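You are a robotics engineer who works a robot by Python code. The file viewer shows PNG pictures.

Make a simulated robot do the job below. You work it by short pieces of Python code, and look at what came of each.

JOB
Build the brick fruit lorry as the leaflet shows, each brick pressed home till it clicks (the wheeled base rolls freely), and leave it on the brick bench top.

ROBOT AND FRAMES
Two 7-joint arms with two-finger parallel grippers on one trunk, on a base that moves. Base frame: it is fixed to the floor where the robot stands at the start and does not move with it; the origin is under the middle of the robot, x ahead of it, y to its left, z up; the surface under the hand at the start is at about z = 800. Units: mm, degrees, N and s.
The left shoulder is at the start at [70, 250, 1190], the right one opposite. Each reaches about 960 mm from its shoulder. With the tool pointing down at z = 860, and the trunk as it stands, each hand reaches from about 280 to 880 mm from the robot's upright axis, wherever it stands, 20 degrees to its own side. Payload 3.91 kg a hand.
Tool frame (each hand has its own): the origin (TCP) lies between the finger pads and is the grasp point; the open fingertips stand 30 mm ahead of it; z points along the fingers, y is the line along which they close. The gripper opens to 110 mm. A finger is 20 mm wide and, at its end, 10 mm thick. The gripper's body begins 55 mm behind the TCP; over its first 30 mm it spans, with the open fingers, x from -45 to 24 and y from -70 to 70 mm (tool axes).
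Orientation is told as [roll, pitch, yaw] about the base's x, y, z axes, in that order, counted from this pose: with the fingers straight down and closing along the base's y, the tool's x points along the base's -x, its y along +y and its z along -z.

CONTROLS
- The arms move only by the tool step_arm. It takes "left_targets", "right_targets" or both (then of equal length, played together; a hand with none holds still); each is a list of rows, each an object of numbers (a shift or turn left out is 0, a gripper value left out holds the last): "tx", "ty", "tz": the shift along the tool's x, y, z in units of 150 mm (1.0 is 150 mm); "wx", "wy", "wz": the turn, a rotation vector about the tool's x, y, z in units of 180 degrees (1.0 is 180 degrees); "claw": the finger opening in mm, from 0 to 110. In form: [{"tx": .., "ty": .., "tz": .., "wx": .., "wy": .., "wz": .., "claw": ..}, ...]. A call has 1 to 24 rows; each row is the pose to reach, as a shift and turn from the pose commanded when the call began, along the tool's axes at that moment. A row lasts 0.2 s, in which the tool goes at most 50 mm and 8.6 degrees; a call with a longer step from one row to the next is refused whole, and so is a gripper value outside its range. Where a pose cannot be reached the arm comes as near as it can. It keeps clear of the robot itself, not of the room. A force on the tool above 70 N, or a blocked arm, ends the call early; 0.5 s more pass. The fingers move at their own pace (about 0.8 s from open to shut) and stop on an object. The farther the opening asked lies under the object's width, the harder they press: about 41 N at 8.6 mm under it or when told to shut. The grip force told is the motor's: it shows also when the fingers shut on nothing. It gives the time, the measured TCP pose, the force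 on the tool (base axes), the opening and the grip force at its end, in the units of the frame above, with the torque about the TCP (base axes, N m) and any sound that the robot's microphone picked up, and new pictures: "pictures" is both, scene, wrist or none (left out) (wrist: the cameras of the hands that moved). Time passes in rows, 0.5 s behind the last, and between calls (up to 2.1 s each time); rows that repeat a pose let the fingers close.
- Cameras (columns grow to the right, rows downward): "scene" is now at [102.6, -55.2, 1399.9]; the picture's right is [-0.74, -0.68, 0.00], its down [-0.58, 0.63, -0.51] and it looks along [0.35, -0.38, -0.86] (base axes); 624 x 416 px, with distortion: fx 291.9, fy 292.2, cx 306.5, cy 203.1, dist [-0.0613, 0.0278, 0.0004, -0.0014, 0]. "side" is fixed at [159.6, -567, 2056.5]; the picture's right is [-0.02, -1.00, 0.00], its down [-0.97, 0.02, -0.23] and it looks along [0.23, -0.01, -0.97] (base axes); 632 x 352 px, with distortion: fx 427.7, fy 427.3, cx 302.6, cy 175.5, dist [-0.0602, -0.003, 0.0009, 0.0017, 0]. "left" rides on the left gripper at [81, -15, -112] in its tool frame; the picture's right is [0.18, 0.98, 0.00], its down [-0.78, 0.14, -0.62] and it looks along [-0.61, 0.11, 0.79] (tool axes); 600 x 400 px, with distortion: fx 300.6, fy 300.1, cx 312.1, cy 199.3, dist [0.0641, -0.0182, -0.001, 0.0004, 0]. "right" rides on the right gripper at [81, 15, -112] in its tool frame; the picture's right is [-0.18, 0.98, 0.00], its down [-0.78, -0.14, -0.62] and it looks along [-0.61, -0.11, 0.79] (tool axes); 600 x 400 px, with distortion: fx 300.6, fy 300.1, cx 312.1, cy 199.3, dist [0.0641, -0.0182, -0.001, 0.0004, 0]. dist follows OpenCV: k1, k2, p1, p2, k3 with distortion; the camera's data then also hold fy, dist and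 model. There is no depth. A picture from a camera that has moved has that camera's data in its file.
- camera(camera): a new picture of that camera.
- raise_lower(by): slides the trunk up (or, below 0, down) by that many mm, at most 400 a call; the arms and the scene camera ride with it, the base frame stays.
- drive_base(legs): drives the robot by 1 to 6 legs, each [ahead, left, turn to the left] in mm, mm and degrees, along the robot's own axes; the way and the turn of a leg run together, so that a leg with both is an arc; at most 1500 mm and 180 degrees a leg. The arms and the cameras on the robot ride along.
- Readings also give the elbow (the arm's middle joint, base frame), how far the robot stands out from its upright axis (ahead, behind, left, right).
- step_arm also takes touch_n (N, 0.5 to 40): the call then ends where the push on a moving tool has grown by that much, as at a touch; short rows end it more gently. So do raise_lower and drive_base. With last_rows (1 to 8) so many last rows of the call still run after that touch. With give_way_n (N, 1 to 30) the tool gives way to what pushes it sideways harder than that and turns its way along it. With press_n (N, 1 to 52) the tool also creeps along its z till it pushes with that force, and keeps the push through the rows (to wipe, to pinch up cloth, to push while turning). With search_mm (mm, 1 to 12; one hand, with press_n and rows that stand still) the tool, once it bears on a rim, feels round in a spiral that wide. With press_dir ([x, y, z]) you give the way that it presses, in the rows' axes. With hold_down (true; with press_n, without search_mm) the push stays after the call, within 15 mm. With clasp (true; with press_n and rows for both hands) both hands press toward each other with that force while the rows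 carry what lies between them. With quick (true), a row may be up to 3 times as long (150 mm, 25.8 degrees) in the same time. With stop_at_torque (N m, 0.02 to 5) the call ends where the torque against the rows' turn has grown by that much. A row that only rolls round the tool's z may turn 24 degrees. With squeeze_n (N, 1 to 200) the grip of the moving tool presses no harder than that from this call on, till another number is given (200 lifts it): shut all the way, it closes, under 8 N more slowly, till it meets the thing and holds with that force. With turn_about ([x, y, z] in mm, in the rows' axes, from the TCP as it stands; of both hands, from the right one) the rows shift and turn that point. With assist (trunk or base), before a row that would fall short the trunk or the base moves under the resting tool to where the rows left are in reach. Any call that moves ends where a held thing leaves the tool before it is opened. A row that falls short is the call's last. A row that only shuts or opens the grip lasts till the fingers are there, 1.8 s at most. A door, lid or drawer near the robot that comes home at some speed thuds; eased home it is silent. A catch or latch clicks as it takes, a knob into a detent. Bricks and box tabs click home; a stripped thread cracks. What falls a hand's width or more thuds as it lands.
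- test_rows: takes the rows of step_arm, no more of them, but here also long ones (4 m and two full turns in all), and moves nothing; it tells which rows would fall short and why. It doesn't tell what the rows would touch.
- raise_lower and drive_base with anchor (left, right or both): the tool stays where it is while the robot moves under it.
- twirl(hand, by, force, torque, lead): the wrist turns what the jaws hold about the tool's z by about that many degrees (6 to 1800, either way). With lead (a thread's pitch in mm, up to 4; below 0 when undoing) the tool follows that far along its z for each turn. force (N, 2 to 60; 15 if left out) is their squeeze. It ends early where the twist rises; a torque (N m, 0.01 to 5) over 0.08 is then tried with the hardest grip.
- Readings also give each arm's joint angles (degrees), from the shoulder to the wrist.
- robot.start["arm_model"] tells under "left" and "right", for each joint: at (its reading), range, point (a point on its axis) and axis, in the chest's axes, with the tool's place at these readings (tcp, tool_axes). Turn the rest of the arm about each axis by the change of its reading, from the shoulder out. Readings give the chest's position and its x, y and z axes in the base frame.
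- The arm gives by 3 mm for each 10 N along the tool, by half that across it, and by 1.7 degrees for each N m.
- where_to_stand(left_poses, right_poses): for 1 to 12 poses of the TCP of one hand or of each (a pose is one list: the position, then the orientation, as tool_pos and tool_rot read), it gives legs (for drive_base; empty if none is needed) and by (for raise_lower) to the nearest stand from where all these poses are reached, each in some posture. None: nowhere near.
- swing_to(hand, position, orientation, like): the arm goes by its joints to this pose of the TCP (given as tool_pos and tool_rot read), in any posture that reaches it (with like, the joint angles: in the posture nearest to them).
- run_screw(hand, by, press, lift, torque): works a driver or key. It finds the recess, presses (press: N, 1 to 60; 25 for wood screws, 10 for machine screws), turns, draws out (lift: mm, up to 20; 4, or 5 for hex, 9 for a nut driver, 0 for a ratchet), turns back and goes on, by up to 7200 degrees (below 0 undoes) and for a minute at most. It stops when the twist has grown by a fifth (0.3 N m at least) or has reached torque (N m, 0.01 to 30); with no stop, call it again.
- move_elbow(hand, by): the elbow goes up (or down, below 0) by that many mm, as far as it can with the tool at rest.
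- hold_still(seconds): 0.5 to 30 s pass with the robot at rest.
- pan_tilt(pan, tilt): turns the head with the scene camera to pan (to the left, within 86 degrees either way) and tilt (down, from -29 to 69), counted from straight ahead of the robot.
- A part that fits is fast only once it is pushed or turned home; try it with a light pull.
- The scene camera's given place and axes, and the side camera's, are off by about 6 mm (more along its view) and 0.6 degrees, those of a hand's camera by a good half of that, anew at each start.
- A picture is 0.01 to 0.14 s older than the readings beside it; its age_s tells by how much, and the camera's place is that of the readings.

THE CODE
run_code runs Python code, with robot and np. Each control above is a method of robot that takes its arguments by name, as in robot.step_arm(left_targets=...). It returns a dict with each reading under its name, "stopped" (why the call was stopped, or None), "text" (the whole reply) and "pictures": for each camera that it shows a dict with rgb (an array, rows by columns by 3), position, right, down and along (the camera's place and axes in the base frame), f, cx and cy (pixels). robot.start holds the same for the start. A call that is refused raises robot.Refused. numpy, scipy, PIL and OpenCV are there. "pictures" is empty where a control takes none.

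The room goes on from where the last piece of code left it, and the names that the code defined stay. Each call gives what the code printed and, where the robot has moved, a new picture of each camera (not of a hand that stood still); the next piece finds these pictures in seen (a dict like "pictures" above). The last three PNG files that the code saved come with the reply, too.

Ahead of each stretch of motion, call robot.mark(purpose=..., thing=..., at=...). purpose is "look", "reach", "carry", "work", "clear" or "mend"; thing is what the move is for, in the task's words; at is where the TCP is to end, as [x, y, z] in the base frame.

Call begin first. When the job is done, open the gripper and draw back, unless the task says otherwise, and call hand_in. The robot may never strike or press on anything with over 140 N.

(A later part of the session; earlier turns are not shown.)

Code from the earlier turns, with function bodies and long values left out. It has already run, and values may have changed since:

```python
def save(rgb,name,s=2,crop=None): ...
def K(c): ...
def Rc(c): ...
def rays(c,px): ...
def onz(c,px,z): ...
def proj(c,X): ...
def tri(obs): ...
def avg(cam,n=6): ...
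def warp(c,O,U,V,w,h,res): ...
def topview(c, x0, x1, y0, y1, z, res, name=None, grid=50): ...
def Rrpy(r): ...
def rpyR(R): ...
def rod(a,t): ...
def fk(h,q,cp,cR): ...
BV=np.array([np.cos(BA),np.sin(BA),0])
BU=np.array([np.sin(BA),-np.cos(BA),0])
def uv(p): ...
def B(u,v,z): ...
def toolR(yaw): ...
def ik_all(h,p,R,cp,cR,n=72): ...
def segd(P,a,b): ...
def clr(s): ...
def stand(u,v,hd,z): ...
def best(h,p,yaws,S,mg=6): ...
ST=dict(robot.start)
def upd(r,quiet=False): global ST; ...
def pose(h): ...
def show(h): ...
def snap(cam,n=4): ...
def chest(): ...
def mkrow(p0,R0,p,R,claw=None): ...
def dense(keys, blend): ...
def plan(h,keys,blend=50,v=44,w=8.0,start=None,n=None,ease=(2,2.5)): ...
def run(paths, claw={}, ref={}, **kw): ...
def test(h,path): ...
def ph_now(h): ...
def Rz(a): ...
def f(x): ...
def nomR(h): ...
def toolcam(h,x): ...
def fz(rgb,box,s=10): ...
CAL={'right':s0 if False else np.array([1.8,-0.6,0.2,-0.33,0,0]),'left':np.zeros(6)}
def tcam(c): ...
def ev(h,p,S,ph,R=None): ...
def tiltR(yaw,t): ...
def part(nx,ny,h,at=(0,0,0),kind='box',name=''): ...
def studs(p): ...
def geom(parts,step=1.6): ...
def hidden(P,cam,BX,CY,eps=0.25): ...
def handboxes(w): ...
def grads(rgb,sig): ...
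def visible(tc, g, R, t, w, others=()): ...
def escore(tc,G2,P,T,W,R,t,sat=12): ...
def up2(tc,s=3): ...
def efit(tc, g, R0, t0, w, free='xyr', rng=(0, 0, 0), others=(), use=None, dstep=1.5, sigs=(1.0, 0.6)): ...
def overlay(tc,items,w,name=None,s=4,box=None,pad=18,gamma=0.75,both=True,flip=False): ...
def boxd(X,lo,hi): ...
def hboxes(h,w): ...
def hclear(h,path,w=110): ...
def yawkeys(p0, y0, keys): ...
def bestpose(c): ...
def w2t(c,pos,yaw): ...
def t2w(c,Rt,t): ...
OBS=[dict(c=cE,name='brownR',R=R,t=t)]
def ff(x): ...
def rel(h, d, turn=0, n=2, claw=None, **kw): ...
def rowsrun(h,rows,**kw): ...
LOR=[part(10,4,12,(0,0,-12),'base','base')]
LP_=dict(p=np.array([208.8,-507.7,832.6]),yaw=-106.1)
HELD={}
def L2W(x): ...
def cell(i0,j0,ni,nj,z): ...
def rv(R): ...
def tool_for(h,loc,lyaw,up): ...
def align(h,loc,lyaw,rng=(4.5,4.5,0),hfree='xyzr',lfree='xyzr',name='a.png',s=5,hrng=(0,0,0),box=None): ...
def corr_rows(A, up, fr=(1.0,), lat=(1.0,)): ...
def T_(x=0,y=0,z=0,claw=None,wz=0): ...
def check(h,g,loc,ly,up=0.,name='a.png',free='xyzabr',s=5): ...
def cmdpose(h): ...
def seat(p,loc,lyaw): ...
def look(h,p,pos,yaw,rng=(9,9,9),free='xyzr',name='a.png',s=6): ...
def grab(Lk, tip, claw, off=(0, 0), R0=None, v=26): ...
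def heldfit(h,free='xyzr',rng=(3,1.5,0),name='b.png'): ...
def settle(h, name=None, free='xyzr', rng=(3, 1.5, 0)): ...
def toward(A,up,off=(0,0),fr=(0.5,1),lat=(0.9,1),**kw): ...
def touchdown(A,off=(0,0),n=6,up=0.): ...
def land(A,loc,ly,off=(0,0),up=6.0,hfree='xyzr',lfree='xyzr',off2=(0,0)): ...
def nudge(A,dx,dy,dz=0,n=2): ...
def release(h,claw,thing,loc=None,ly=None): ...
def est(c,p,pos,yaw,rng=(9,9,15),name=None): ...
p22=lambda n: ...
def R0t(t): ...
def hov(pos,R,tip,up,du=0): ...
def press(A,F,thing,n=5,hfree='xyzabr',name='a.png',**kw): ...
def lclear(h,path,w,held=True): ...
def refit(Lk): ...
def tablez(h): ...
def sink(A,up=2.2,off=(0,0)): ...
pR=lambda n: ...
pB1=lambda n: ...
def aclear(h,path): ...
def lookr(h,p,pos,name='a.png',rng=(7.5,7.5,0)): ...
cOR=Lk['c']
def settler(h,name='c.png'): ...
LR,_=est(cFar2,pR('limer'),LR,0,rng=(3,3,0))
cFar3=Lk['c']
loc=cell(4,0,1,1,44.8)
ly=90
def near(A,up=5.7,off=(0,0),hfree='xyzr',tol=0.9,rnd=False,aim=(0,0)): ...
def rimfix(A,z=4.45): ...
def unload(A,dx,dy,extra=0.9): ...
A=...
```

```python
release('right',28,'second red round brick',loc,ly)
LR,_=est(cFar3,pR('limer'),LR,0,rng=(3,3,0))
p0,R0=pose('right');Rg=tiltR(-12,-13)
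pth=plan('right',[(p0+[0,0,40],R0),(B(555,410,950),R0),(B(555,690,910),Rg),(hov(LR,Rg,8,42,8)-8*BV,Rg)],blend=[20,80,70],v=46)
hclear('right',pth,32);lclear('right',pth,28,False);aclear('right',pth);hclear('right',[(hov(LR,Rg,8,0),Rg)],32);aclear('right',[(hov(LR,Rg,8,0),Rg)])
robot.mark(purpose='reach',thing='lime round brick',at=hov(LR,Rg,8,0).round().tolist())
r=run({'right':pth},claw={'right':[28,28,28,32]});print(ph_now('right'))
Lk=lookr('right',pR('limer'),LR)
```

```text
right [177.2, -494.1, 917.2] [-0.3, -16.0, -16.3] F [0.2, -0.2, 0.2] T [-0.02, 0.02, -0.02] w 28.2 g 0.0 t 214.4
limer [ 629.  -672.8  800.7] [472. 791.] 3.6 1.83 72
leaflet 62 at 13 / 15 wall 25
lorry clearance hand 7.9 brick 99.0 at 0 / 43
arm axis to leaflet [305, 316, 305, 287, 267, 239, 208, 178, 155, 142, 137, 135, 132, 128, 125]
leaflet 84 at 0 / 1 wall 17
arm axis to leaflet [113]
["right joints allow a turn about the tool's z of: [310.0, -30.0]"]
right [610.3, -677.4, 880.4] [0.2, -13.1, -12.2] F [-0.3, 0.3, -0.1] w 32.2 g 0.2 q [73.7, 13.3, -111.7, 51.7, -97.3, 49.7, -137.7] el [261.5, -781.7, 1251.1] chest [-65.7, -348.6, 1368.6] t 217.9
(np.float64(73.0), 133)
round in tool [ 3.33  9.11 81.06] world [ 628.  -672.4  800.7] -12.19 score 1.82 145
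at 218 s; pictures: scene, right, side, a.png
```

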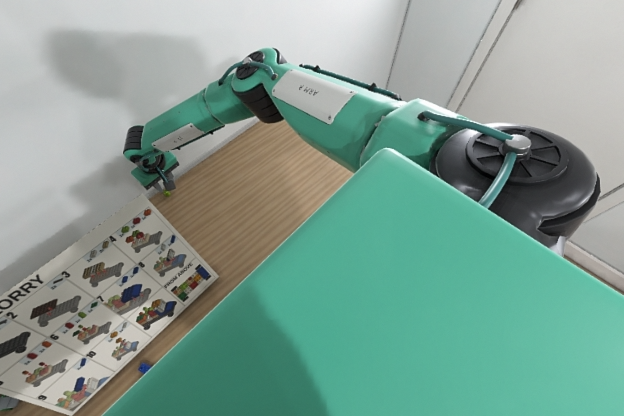

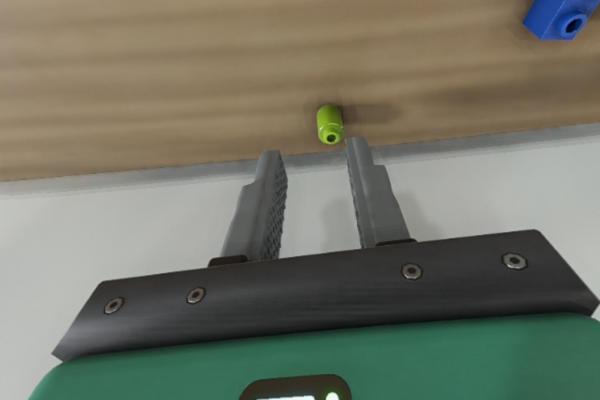

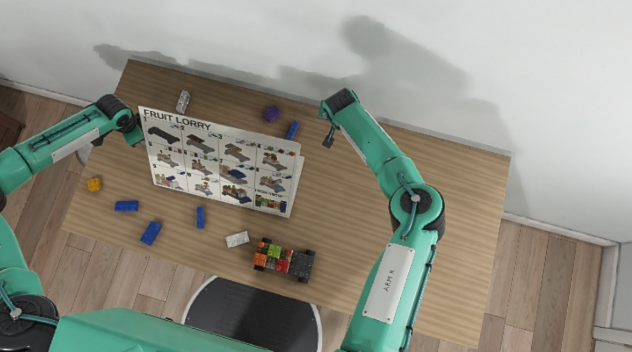

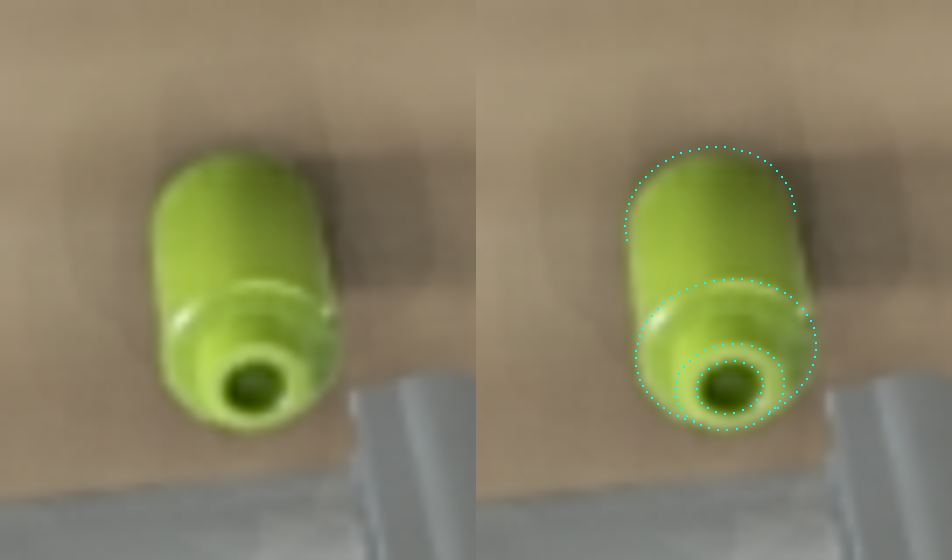

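```python
r=grab(Lk,9,0,off=(2.5,0),R0=R0t(-13));settler('right')
LP_['p'][:2]=[204.5,-513.5]
loc=cell(0,0,2,2,44.8);ly=90
pt,Rt=tool_for('left',loc,ly,12)
p0,R0=pose('left')
pth=plan('left',[(p0+[0,0,55]-24*BU,R0),(B(-120,370,915),toolR(-42)),(pt+[0,0,20]-6*BU,Rt),(pt,Rt)],blend=[28,110,14],ease=(2,4),v=48);hclear('left',pth,32);lclear('left',pth,32)
robot.mark(purpose='carry',thing='green 2x2 plate',at=tool_for('left',loc,ly,0)[0].round().tolist())
r=run({'left':pth})
A=align('left',loc,ly,rng=(6,6,0),hfree='xyr')
```

```text
leaflet 68 at 0 / 4 wall 17
right [625.4, -671.8, 839.8] [-0.1, -12.6, -12.1] F [0.1, 0.4, -0.1] T [-0.03, 0.01, -0.03] w 14.4 g 40.8 t 220.1
held [ 3.47 -0.12 39.86] moved [-0.99 -0.12  1.65] 1.5 107 free z [-1.82 -0.77 47.9 ] 1.61
leaflet 27 at 0 / 18 wall 169
lorry clearance hand 11.7 brick 7.5 at 51 / 52
["left joints allow a turn about the tool's z of: [310.0, -110.0]"]
left [206.0, -449.1, 920.7] [0.1, -0.1, -16.6] F [-0.3, -0.9, 0.2] w 30.9 g 41.7 q [34.9, 16.9, -84.2, 117.8, 37.0, -102.0, 91.8] el [303.1, -98.1, 1051.0] chest [-67.4, -349.5, 1367.5] t 224.7
held [-0.39 -0.11 33.72] moved [-0.11 -0.06  0.  ] [ 0.   -0.    0.35] 1.79 188
lorry [ 203.7 -512.4  833.2] -106.62 shift(l) [-0.9 -1.1  0.6] 1.83 1589
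brick off target (lorry axes) [1.72 0.39 8.26] yaw -0.31
at 225 s; pictures: scene, right, left, side, c.png, a.png
```

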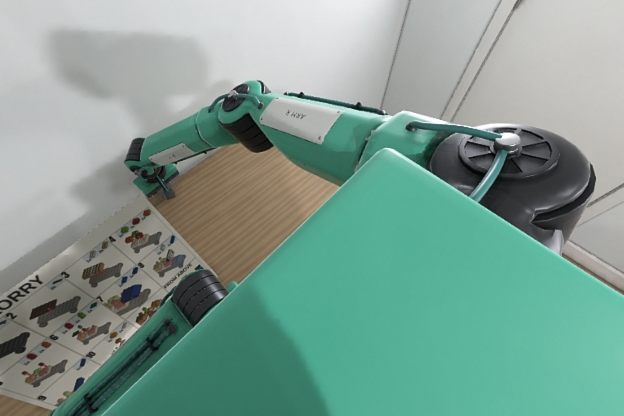

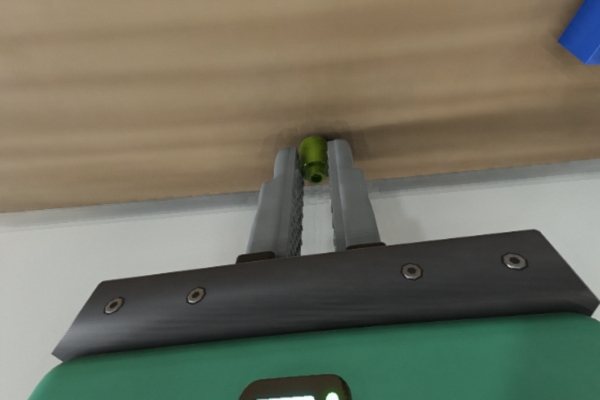

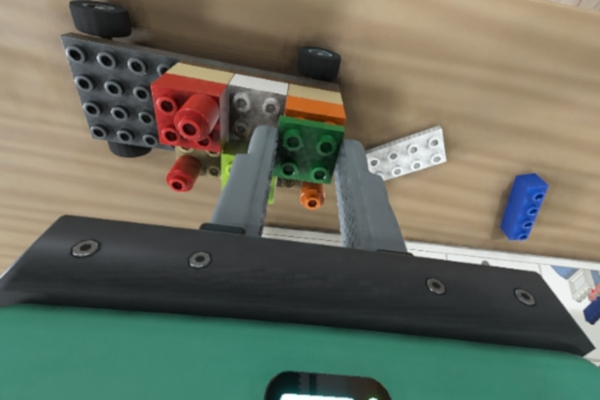

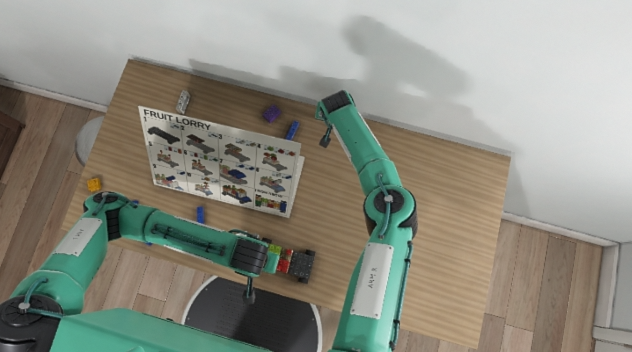

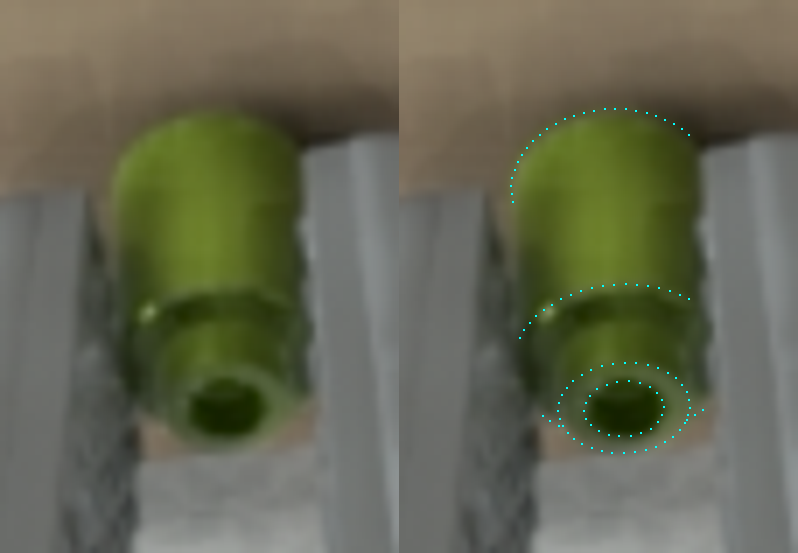

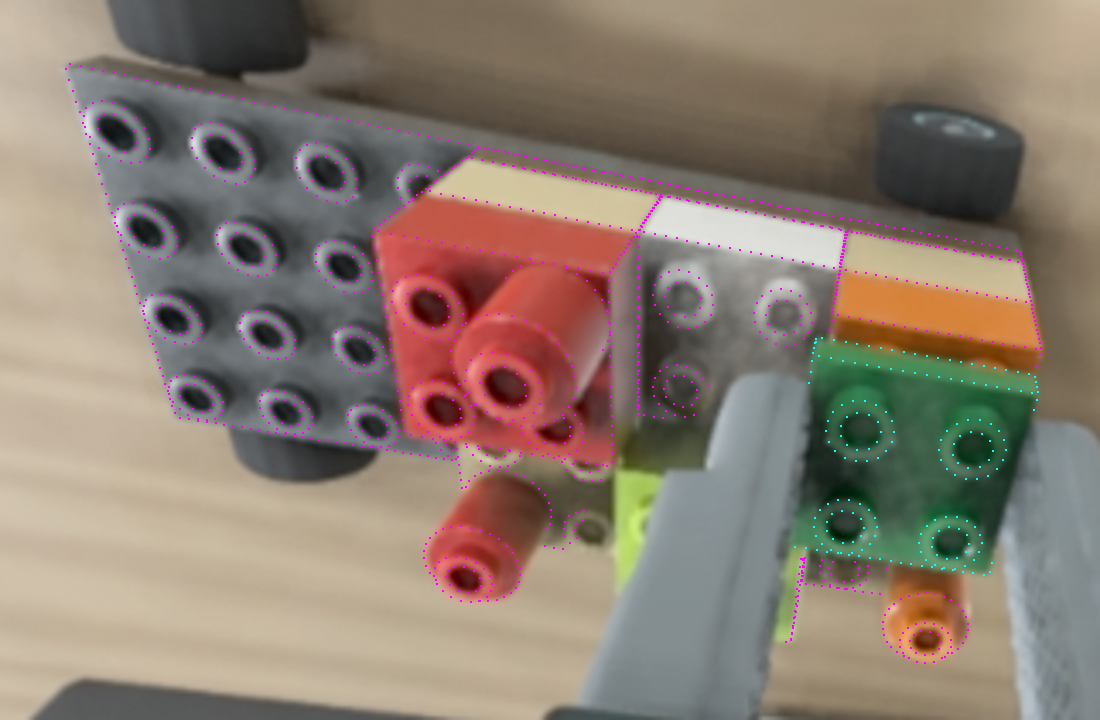

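```python
A=near(A,up=5.8,hfree='xyr',tol=0.9,aim=(0,0.2))
r=sink(A,up=2.6,off=(0,0.1))
A=align('left',loc,ly,rng=(0,0,0),hfree='xyr')
```

```text
left [206.3, -447.9, 920.2] [-0.1, 0.0, -16.3] F [0.3, 0.1, -0.5] T [-0.01, 0.02, 0.02] w 30.9 g 41.4 t 225.4
held [-0.4  -0.12 33.72] moved [-0.01 -0.01  0.  ] [ 0.   -0.    0.17] 1.77 188
lorry [ 203.5 -512.6  833.6] -106.75 shift(l) [ 0.2 -0.2  1. ] 1.79 1627
brick off target (lorry axes) [0.54 0.97 7.27] yaw 0.4
left [206.4, -446.7, 917.9] [-0.1, 0.0, -16.3] F [-0.2, -0.2, 0.3] T [0.01, -0.01, 0.0] w 30.9 g 40.8 t 226.3
held [-4.000e-01 -2.000e-02  3.372e+01] moved [-0.   0.1  0. ] [ 0.   -0.    0.29] 1.79 188
lorry [ 203.8 -513.   833. ] -106.77 shift(l) [0.3 0.4 0.4] 1.81 1581
brick off target (lorry axes) [-1.16 -0.81  5.82] yaw 0.23
left [207.2, -447.7, 914.6] [0.0, -0.1, -16.5] F [0.9, -0.8, 1.1] T [-0.01, -0.03, 0.06] w 30.9 g 40.1 t 227.5
held [-0.41 -0.13 33.72] moved [-0.01 -0.11 -0.  ] [ 0.   -0.    0.22] 1.81 188
lorry [ 204.1 -513.3  833.4] -106.71 shift(l) [0.2 0.4 0.8] 1.8 1611
brick off target (lorry axes) [-0.23  0.38  2.23] yaw -0.02
at 227 s; pictures: scene, left, side, a.png
```

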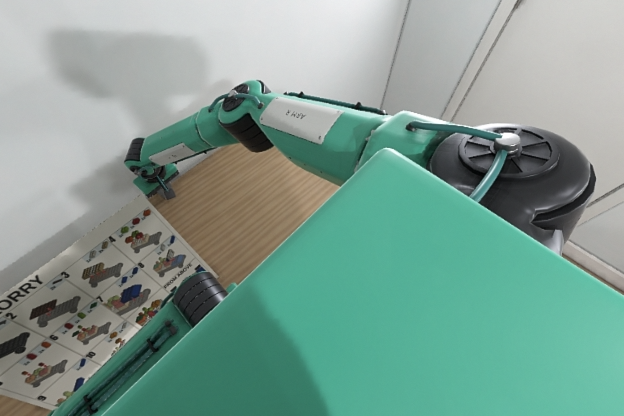

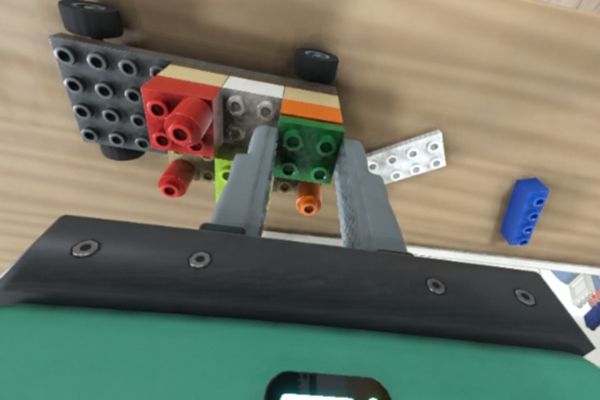

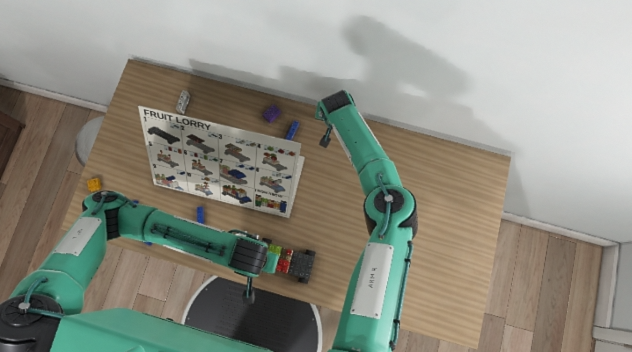

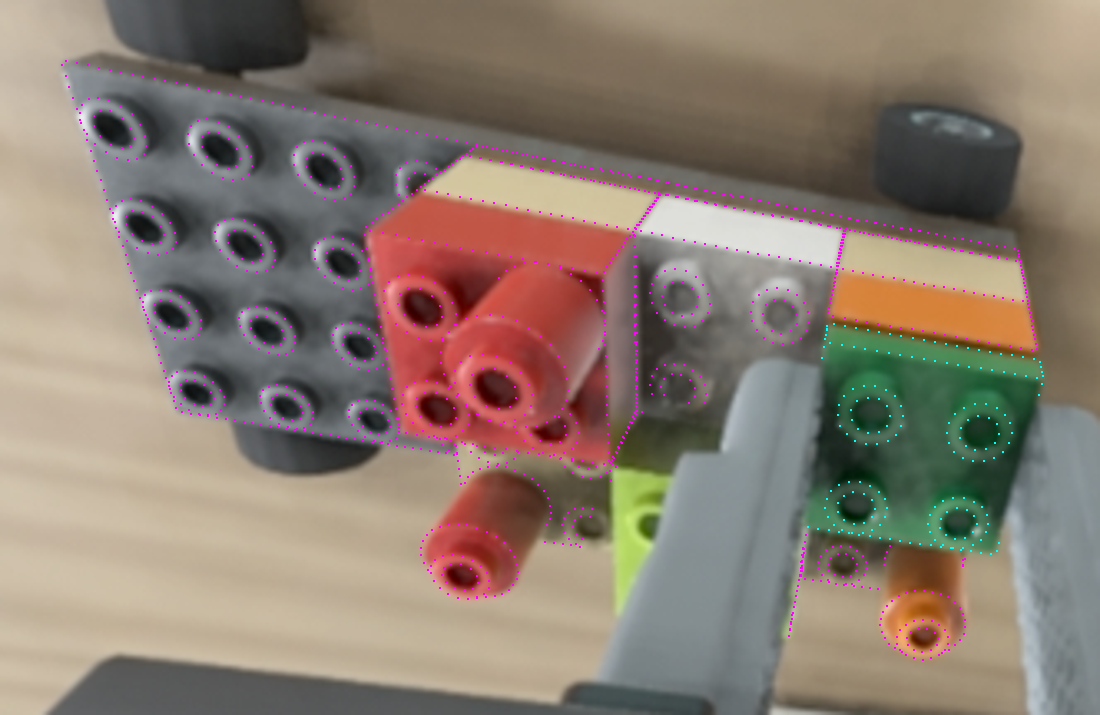

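```python
A=press(A,21,'green 2x2 plate',hfree='xyzr')
if A['click'] and A['e'][2]<1:
    release('left',46,'green 2x2 plate',loc,ly)
    pB2=part(2,4,19.2,name='blue2');pS=part(2,4,19.2,kind='slope',name='slope')
    B2,b2y=est(cOR,pB2,[290,-124],-123,rng=(9,9,9))
    p0,R0=pose('left');Rg=toolR(b2y)
    pth=plan('left',[(p0+[0,0,30],R0),(hov(B2,Rg,9,85,50),toolR(b2y+14)),(hov(B2,Rg,9,50),Rg)],blend=[16,45],v=46)
    hclear('left',pth,84);lclear('left',pth,46,False);test('left',pth+[(hov(B2,Rg,9,0),Rg)])
```

```text
['heard: click']
left [206.4, -448.3, 911.1] [-0.3, -0.2, -16.8] F [0.7, -0.4, 23.1] T [0.06, 0.02, 0.01] w 30.9 g 41.0 t 228.7
held [-0.71 -0.17 33.88] moved [-0.3  -0.04  0.17] [ 0.  -0.   0.1] 1.81 188
lorry [ 202.6 -514.2  833.5] -106.82 shift(l) [ 1.3 -1.2  0.9] 1.78 1600
brick off target (lorry axes) [-0.18  0.71 -1.88] yaw -0.03
left [206.1, -446.6, 910.1] [0.0, 0.2, -16.7] F [0.1, 0.5, 0.4] T [0.0, -0.01, -0.01] w 45.6 g 0.1 t 229.6
blue2 [ 291.3 -122.8  800.7] [ 37. 314.] -119.2 1.96 105
leaflet 101 at 15 / 16 wall 437
lorry clearance hand 11.8 brick 99.0 at 0 / 46
every row is in reach
at 230 s; pictures: scene, left, side, a.png
```

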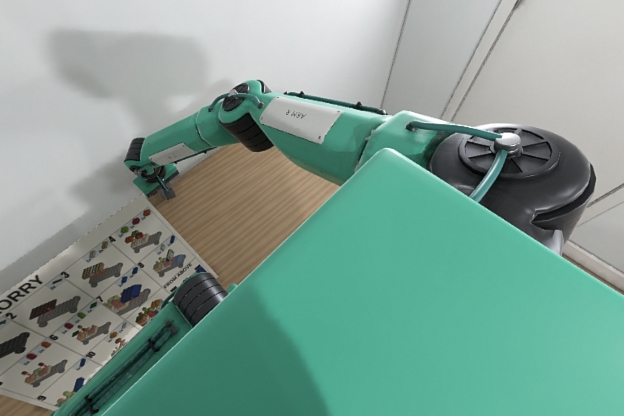

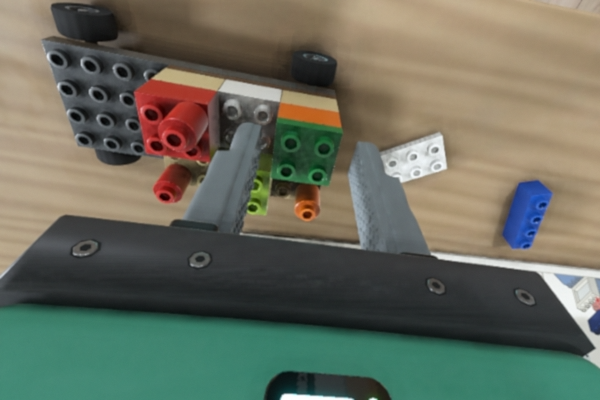

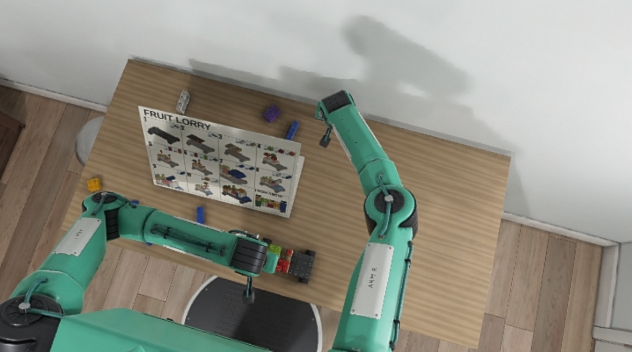

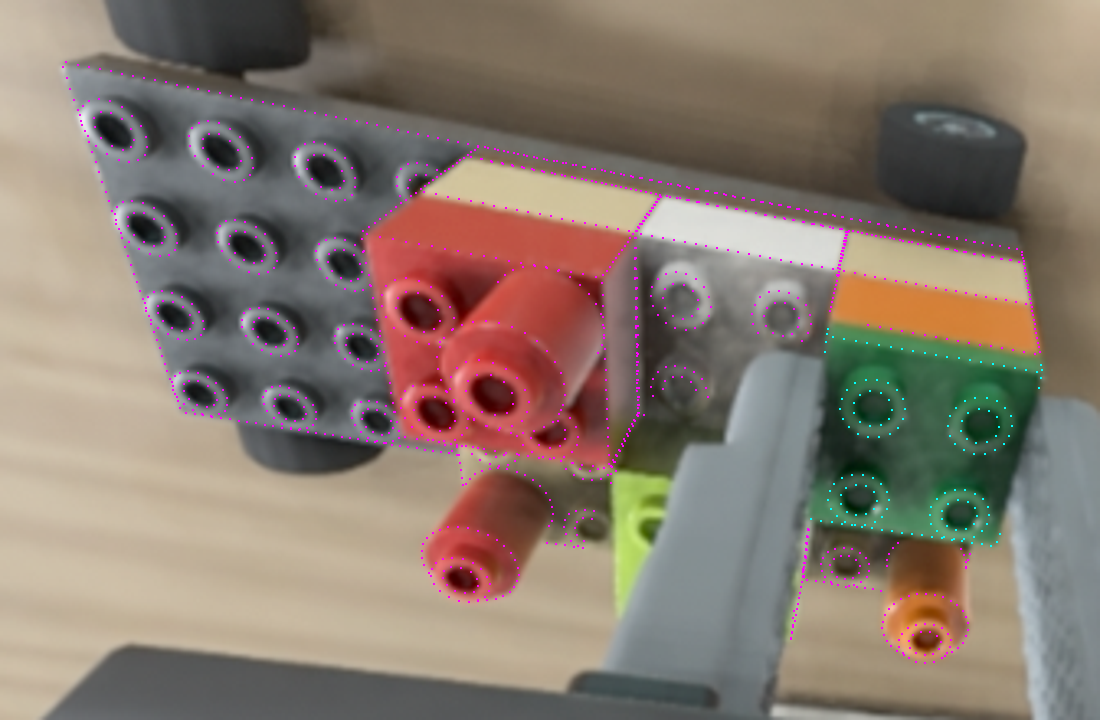

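```python
robot.mark(purpose='reach',thing='blue 2x4 brick',at=hov(B2,Rg,9,0).round().tolist())
r=run({'left':pth},claw={'left':[46,46,46,84]})
Lk=look('left',pB2,B2,b2y,rng=(6,6,6));cB2=Lk['c']
```

```text
["left joints allow a turn about the tool's z of: [160.0, -210.0]"]
left [291.8, -123.2, 890.3] [0.3, 0.1, -118.8] F [0.0, 0.4, -1.4] w 83.8 g 0.1 q [53.9, 70.4, -109.6, 130.3, 40.2, -61.4, -26.5] el [281.4, 194.6, 1275.8] chest [-68.2, -347.1, 1367.9] t 233.9
brick in tool [ 1.36 -0.42 90.12] world [ 293.2 -121.2  799.4] -119.31 score 1.92 409
at 234 s; pictures: scene, left, side, a.png
```

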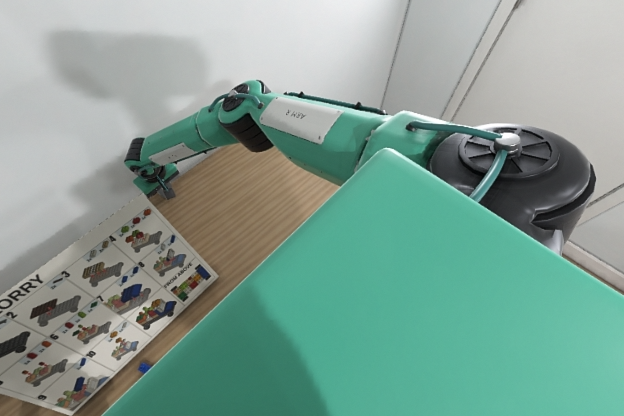

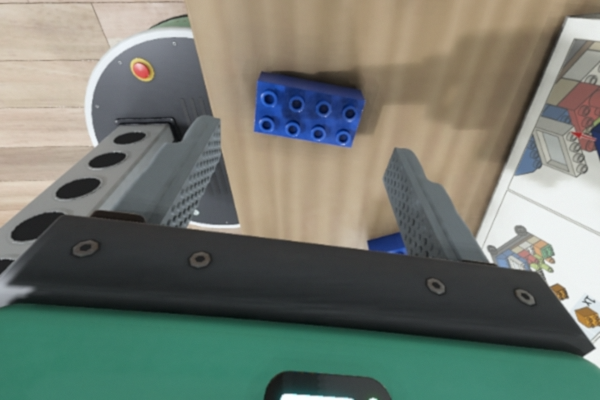

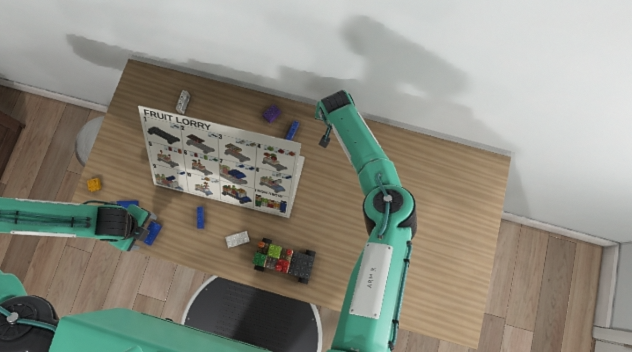

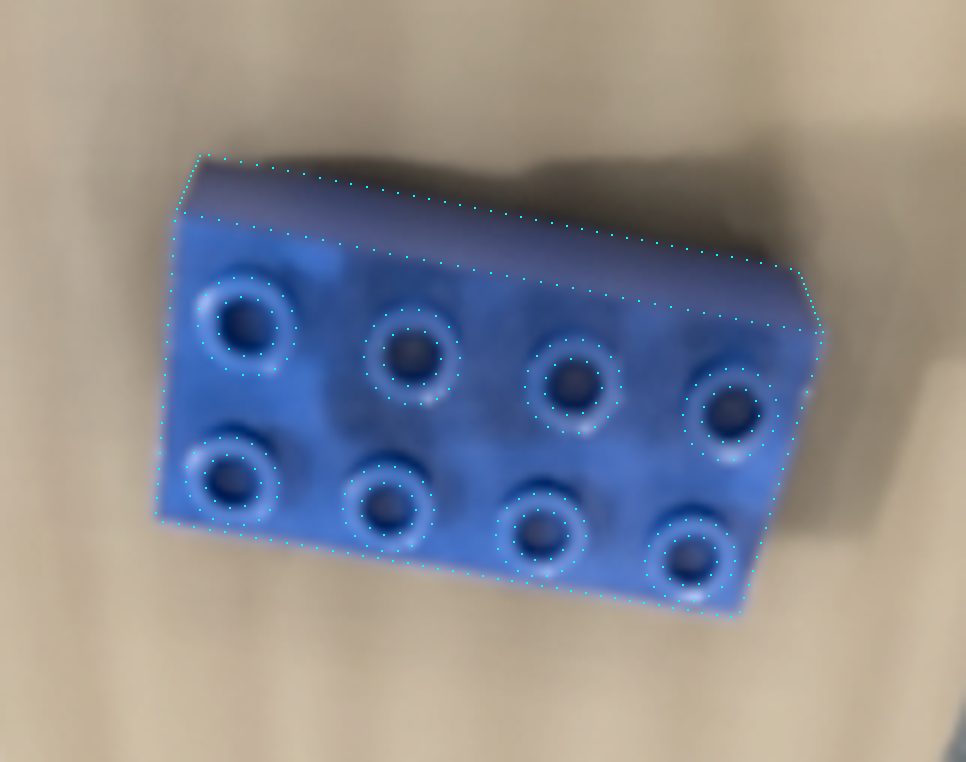

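```python
def align(h,loc,lyaw,rng=(4.5,4.5,0),hfree='xyzr',lfree='xyzr',name='a.png',s=5,hrng=(0,0,0),box=None):
    c=snap(h);tc=tcam(c);H=HELD[h];w=c['w'];gl=geom(LOR)
    Rl,tl=w2t(c,LP_['p'],LP_['yaw'])
    Rl,tl,s2,n2=efit(tc,gl,Rl,tl,w,lfree,rng=rng,others=[(H['g'],H['R'],H['t'])])
    if hfree:
        Rh,th,s1,n1=efit(tc,H['g'],H['R'],H['t'],w,hfree,rng=hrng,others=[(gl,Rl,tl)])
        print('held',th.round(2),'moved',(th-H['t']).round(2),rv(Rh@H['R0'].T).round(2),round(s1,2),n1);H['R'],H['t']=Rh,th
    Rh,th=H['R'],H['t']
    pw,yw=t2w(c,Rl,tl);print('lorry',pw.round(1),round(yw,2),'shift(l)',(Rz(-yw)@(pw-LP_['p'])).round(1),round(s2,2),n2)
    LP_['p'][:2]=pw[:2];LP_['yaw']=yw;OBS.append(dict(c=c,name='lorry',R=Rl,t=tl))
    e=Rl.T@(th-tl)-loc;M=Rz(-lyaw)@Rl.T@Rh;ey=np.degrees(np.arctan2(M[1,0],M[0,0]))
    print('brick off target (lorry axes)',e.round(2),'yaw',round(ey,2))
    if name: overlay(tc,[(H['g'],Rh,th),(gl,Rl,tl)],w,name,s=s,both=False,box=box)
    return dict(e=e,ey=ey,Rl=Rl,tl=tl,c=c,h=h)
r=grab(Lk,9,50,off=(1.5,0));settle('left');tablez('left')
LP_['p'][:2]=[204.5,-514]
loc=cell(2,3,1,1,44.8);ly=90
pt,Rt=tool_for('right',loc,ly,14)
p0,R0=pose('right')
pth=plan('right',[(p0+[0,0,50]+8*BU-12*BV,R0),(B(555,680,915),R0),(B(545,420,955),Rt),(pt+[0,0,28]+4*BV,Rt),(pt,Rt)],blend=[25,70,80,14],ease=(2,4),v=46)
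hclear('right',pth,16);lclear('right',pth,16);aclear('right',pth)
robot.mark(purpose='carry',thing='lime round brick',at=tool_for('right',loc,ly,0)[0].round().tolist())
r=run({'right':pth})
A=align('right',loc,ly,rng=(6,6,0),hfree='xy')
```

```text
leaflet 83 at 3 / 4 wall 449
left [290.4, -124.7, 839.8] [-0.2, -0.2, -119.5] F [-0.8, 0.5, 0.8] T [0.03, 0.05, -0.02] w 62.4 g 41.3 t 235.6
held [ 2.71  0.05 39.3 ] moved [1.21 0.05 0.3 ] [-0.17  0.12 -0.14] 1.92 379
underside by fit 800.41 bench 800.7
leaflet 58 at 7 / 16 wall 18
lorry clearance hand 17.9 brick 9.5 at 45 / 46
arm axis to leaflet [121, 131, 133, 133, 136, 144, 159, 184, 213, 239, 254, 262, 270, 270, 264, 262]
["right joints allow a turn about the tool's z of: [270.0, -140.0]"]
right [232.9, -478.9, 927.7] [0.1, -13.1, -16.6] F [-0.9, 0.8, -1.1] w 14.4 g 40.7 q [68.3, 20.0, -117.8, 124.9, -140.2, 81.3, -62.4] el [224.8, -822.8, 1218.1] chest [-68.5, -347.8, 1367.3] t 239.8
held [ 3.390e+00 -1.000e-02  3.988e+01] moved [-0.08  0.11  0.02] [0. 0. 0.] 1.74 108
lorry [ 203.7 -513.4  832.3] -106.47 shift(l) [-0.4 -1.  -0.3] 1.89 1813
brick off target (lorry axes) [-1.13  0.03 10.83] yaw -0.09
at 240 s; pictures: scene, right, left, side, a.png
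```

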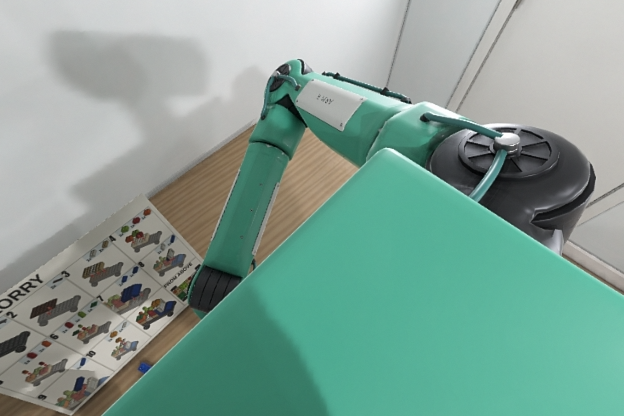

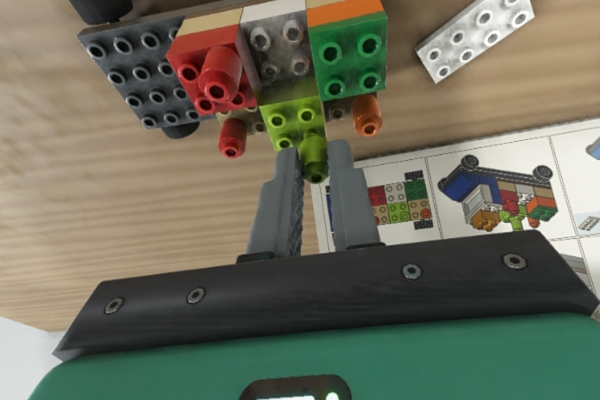

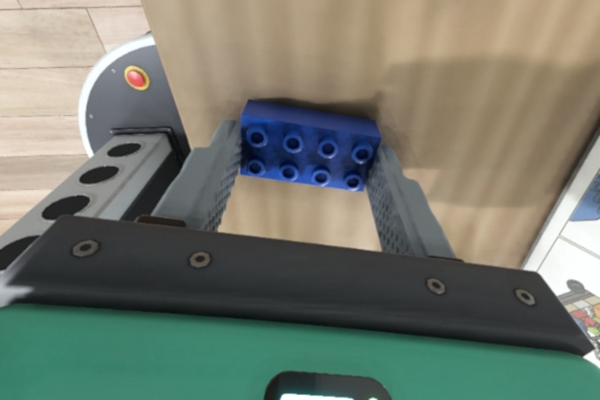

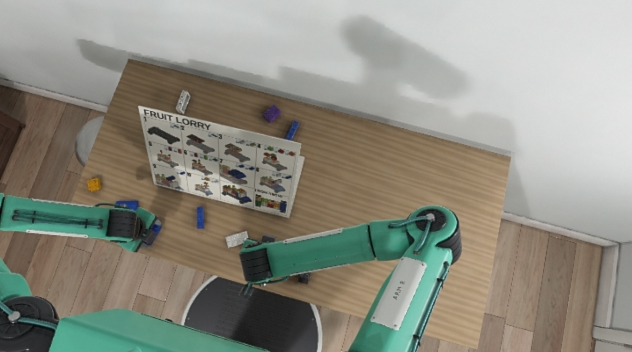

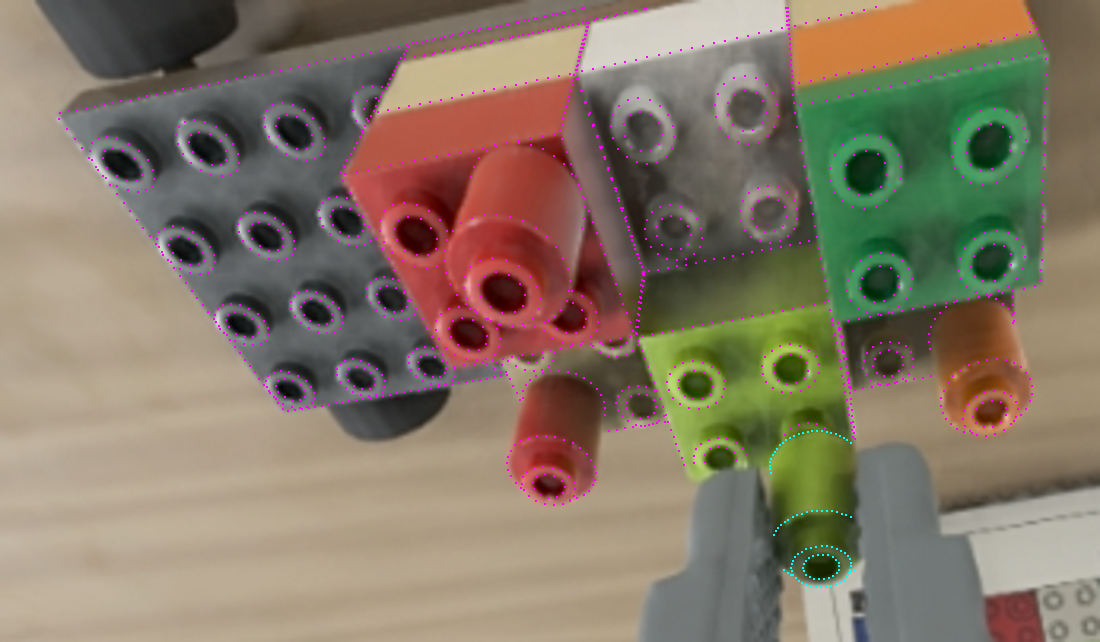

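```python
import inspect
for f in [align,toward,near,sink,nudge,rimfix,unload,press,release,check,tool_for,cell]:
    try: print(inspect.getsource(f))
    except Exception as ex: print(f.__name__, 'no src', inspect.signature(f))
show('right'); show('left'); print(loc,ly)
```

```text
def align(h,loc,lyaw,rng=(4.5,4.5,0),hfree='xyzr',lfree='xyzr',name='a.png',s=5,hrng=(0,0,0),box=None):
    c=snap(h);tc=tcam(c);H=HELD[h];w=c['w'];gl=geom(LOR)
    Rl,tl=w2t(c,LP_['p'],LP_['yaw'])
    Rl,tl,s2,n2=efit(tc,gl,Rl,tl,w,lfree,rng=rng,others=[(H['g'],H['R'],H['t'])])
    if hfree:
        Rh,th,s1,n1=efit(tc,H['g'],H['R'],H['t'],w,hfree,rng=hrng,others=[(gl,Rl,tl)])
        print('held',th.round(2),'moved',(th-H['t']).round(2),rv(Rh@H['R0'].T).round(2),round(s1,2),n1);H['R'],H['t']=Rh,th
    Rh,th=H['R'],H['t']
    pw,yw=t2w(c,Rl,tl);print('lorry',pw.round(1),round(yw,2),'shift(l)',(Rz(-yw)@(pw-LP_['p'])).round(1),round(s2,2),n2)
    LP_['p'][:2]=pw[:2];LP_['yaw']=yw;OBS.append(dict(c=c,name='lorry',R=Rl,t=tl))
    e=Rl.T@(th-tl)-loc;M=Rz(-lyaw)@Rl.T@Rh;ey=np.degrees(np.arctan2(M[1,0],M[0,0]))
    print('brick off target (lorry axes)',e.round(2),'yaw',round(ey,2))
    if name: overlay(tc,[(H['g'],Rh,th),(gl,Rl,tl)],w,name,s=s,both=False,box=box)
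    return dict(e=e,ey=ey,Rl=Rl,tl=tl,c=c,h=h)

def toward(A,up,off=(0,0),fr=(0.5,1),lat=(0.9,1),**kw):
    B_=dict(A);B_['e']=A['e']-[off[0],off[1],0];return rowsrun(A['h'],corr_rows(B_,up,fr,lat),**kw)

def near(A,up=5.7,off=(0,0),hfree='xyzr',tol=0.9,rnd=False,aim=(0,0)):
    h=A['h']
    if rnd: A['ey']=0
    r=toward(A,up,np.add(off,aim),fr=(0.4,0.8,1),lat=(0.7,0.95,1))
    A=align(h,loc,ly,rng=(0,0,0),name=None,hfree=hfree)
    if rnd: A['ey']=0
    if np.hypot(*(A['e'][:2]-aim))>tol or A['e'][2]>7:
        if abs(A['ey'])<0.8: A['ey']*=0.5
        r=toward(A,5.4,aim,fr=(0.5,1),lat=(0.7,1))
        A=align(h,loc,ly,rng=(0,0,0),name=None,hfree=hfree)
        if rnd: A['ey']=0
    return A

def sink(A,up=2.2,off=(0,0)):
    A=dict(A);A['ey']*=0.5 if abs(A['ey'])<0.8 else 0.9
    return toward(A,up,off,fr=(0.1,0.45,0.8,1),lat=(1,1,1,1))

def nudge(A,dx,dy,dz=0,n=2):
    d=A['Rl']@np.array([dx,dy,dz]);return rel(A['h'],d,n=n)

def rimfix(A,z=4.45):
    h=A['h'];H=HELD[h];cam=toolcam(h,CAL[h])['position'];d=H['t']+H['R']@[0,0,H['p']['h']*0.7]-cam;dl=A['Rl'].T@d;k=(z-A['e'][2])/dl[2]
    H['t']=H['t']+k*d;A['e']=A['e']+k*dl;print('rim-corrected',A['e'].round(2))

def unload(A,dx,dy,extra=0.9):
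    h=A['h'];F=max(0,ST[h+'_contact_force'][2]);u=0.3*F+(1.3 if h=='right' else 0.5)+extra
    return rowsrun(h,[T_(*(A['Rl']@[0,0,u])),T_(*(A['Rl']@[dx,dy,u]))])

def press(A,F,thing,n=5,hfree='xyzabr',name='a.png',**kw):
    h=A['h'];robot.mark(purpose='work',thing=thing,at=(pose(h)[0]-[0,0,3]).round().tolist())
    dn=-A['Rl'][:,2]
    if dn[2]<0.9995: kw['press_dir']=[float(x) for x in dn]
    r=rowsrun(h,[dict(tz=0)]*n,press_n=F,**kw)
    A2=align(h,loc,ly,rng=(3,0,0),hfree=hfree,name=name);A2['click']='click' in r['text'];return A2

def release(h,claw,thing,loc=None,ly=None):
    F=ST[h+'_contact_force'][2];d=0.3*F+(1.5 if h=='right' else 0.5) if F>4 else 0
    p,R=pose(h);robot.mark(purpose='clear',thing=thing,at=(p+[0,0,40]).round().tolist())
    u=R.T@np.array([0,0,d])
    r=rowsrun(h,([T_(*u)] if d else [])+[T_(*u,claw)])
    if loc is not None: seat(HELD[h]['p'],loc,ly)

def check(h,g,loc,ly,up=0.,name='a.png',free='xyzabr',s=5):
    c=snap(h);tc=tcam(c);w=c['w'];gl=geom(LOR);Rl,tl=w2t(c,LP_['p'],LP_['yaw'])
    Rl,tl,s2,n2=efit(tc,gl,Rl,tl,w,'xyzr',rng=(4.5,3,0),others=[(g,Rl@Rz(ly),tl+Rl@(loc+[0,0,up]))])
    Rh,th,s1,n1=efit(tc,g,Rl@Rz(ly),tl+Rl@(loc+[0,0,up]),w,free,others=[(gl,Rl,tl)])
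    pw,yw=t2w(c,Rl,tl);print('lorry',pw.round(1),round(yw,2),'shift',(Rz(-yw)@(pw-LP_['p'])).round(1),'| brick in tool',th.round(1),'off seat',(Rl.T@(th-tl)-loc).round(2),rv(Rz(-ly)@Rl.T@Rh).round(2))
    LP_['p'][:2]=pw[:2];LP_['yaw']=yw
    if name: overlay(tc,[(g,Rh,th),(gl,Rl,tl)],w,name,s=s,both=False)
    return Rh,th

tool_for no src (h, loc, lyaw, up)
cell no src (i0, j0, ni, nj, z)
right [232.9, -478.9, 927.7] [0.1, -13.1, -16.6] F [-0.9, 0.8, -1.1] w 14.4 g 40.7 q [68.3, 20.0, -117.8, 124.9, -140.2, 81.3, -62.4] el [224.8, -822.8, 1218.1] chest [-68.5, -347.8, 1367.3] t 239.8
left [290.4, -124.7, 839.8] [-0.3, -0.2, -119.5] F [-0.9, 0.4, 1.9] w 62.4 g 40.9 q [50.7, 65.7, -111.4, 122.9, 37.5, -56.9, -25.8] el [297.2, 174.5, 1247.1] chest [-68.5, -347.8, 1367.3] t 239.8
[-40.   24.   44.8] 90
at 240 s; pictures: none, as the robot has not moved
```

```python
A=align('right',loc,ly,rng=(3,3,0),hfree='xy')
print(HELD['right']['t'],HELD['right']['p']['h'])
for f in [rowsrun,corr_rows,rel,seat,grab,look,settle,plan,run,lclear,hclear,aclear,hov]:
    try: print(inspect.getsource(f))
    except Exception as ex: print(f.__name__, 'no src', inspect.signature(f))
```

```text
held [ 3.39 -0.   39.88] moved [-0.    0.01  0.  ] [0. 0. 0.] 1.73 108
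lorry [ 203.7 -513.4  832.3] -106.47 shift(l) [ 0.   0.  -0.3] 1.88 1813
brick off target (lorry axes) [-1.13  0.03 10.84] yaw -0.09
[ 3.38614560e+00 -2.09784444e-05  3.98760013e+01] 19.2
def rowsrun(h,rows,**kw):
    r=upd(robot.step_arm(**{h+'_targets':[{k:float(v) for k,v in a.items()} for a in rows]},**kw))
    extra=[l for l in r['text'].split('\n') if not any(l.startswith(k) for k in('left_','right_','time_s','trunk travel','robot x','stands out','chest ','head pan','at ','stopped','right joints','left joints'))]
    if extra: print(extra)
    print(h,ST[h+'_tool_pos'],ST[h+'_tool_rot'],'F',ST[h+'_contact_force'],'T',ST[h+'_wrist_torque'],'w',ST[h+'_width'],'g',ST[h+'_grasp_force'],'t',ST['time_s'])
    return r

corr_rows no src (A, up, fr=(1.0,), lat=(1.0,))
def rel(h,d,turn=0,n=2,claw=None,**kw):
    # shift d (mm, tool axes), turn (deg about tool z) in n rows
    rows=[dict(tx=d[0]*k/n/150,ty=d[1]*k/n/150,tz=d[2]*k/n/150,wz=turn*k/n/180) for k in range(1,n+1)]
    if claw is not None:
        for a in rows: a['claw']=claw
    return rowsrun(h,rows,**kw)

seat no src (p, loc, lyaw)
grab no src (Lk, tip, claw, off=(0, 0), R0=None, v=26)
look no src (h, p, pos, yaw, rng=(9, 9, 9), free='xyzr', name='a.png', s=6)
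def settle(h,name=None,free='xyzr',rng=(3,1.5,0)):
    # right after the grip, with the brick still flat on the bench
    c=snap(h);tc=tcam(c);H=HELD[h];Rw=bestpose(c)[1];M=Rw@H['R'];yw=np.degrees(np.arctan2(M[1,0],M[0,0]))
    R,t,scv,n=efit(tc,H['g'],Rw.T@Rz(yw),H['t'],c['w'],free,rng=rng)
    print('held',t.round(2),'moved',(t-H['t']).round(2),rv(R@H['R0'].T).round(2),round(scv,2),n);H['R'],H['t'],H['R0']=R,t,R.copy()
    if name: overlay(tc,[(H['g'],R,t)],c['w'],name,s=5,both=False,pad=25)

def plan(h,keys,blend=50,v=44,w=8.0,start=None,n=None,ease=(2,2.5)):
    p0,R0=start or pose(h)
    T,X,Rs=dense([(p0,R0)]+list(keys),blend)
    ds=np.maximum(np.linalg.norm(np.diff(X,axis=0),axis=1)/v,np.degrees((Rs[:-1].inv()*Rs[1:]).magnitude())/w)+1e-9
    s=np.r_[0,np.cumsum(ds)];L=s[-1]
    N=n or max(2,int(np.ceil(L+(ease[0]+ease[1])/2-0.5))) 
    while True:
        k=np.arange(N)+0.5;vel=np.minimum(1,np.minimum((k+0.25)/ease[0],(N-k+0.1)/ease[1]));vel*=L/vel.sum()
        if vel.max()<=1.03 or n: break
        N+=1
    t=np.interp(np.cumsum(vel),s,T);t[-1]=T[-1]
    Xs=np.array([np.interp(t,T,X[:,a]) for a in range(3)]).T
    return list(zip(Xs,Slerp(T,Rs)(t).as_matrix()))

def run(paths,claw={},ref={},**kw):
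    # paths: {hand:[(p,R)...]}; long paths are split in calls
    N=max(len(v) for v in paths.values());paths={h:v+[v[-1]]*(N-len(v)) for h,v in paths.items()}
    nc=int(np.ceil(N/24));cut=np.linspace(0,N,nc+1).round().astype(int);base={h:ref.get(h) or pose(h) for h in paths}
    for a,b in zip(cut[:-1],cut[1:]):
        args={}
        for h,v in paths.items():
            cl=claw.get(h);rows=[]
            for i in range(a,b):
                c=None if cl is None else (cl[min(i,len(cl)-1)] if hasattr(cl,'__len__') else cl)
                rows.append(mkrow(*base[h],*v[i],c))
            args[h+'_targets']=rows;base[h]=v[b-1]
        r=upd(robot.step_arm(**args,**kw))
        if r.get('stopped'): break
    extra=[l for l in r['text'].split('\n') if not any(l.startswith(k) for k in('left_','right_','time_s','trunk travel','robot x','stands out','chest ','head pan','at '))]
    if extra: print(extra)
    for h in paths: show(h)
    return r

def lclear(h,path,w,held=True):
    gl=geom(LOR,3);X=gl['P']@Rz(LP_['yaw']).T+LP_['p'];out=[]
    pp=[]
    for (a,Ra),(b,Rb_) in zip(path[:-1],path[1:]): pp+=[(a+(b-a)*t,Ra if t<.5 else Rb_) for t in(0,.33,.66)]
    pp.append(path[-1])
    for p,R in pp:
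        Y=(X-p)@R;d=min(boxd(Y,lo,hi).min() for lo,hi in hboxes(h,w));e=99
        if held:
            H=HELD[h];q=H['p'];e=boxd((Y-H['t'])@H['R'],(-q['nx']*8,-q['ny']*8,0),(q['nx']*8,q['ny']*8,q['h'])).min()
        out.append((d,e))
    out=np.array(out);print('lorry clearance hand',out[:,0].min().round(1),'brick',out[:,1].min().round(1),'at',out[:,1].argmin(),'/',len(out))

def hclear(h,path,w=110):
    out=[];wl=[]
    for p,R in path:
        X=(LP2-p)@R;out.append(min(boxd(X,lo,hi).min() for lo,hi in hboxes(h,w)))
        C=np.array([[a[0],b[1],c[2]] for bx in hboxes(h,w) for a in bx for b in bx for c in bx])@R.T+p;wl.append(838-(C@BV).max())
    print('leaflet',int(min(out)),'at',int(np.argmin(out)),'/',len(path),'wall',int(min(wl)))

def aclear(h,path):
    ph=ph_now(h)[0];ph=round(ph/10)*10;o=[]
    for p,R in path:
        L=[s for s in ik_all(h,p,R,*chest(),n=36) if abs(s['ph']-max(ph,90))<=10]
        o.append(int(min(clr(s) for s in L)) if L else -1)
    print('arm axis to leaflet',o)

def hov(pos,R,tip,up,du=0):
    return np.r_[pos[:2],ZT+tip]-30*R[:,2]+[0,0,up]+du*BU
at 240 s; pictures: a.png
```

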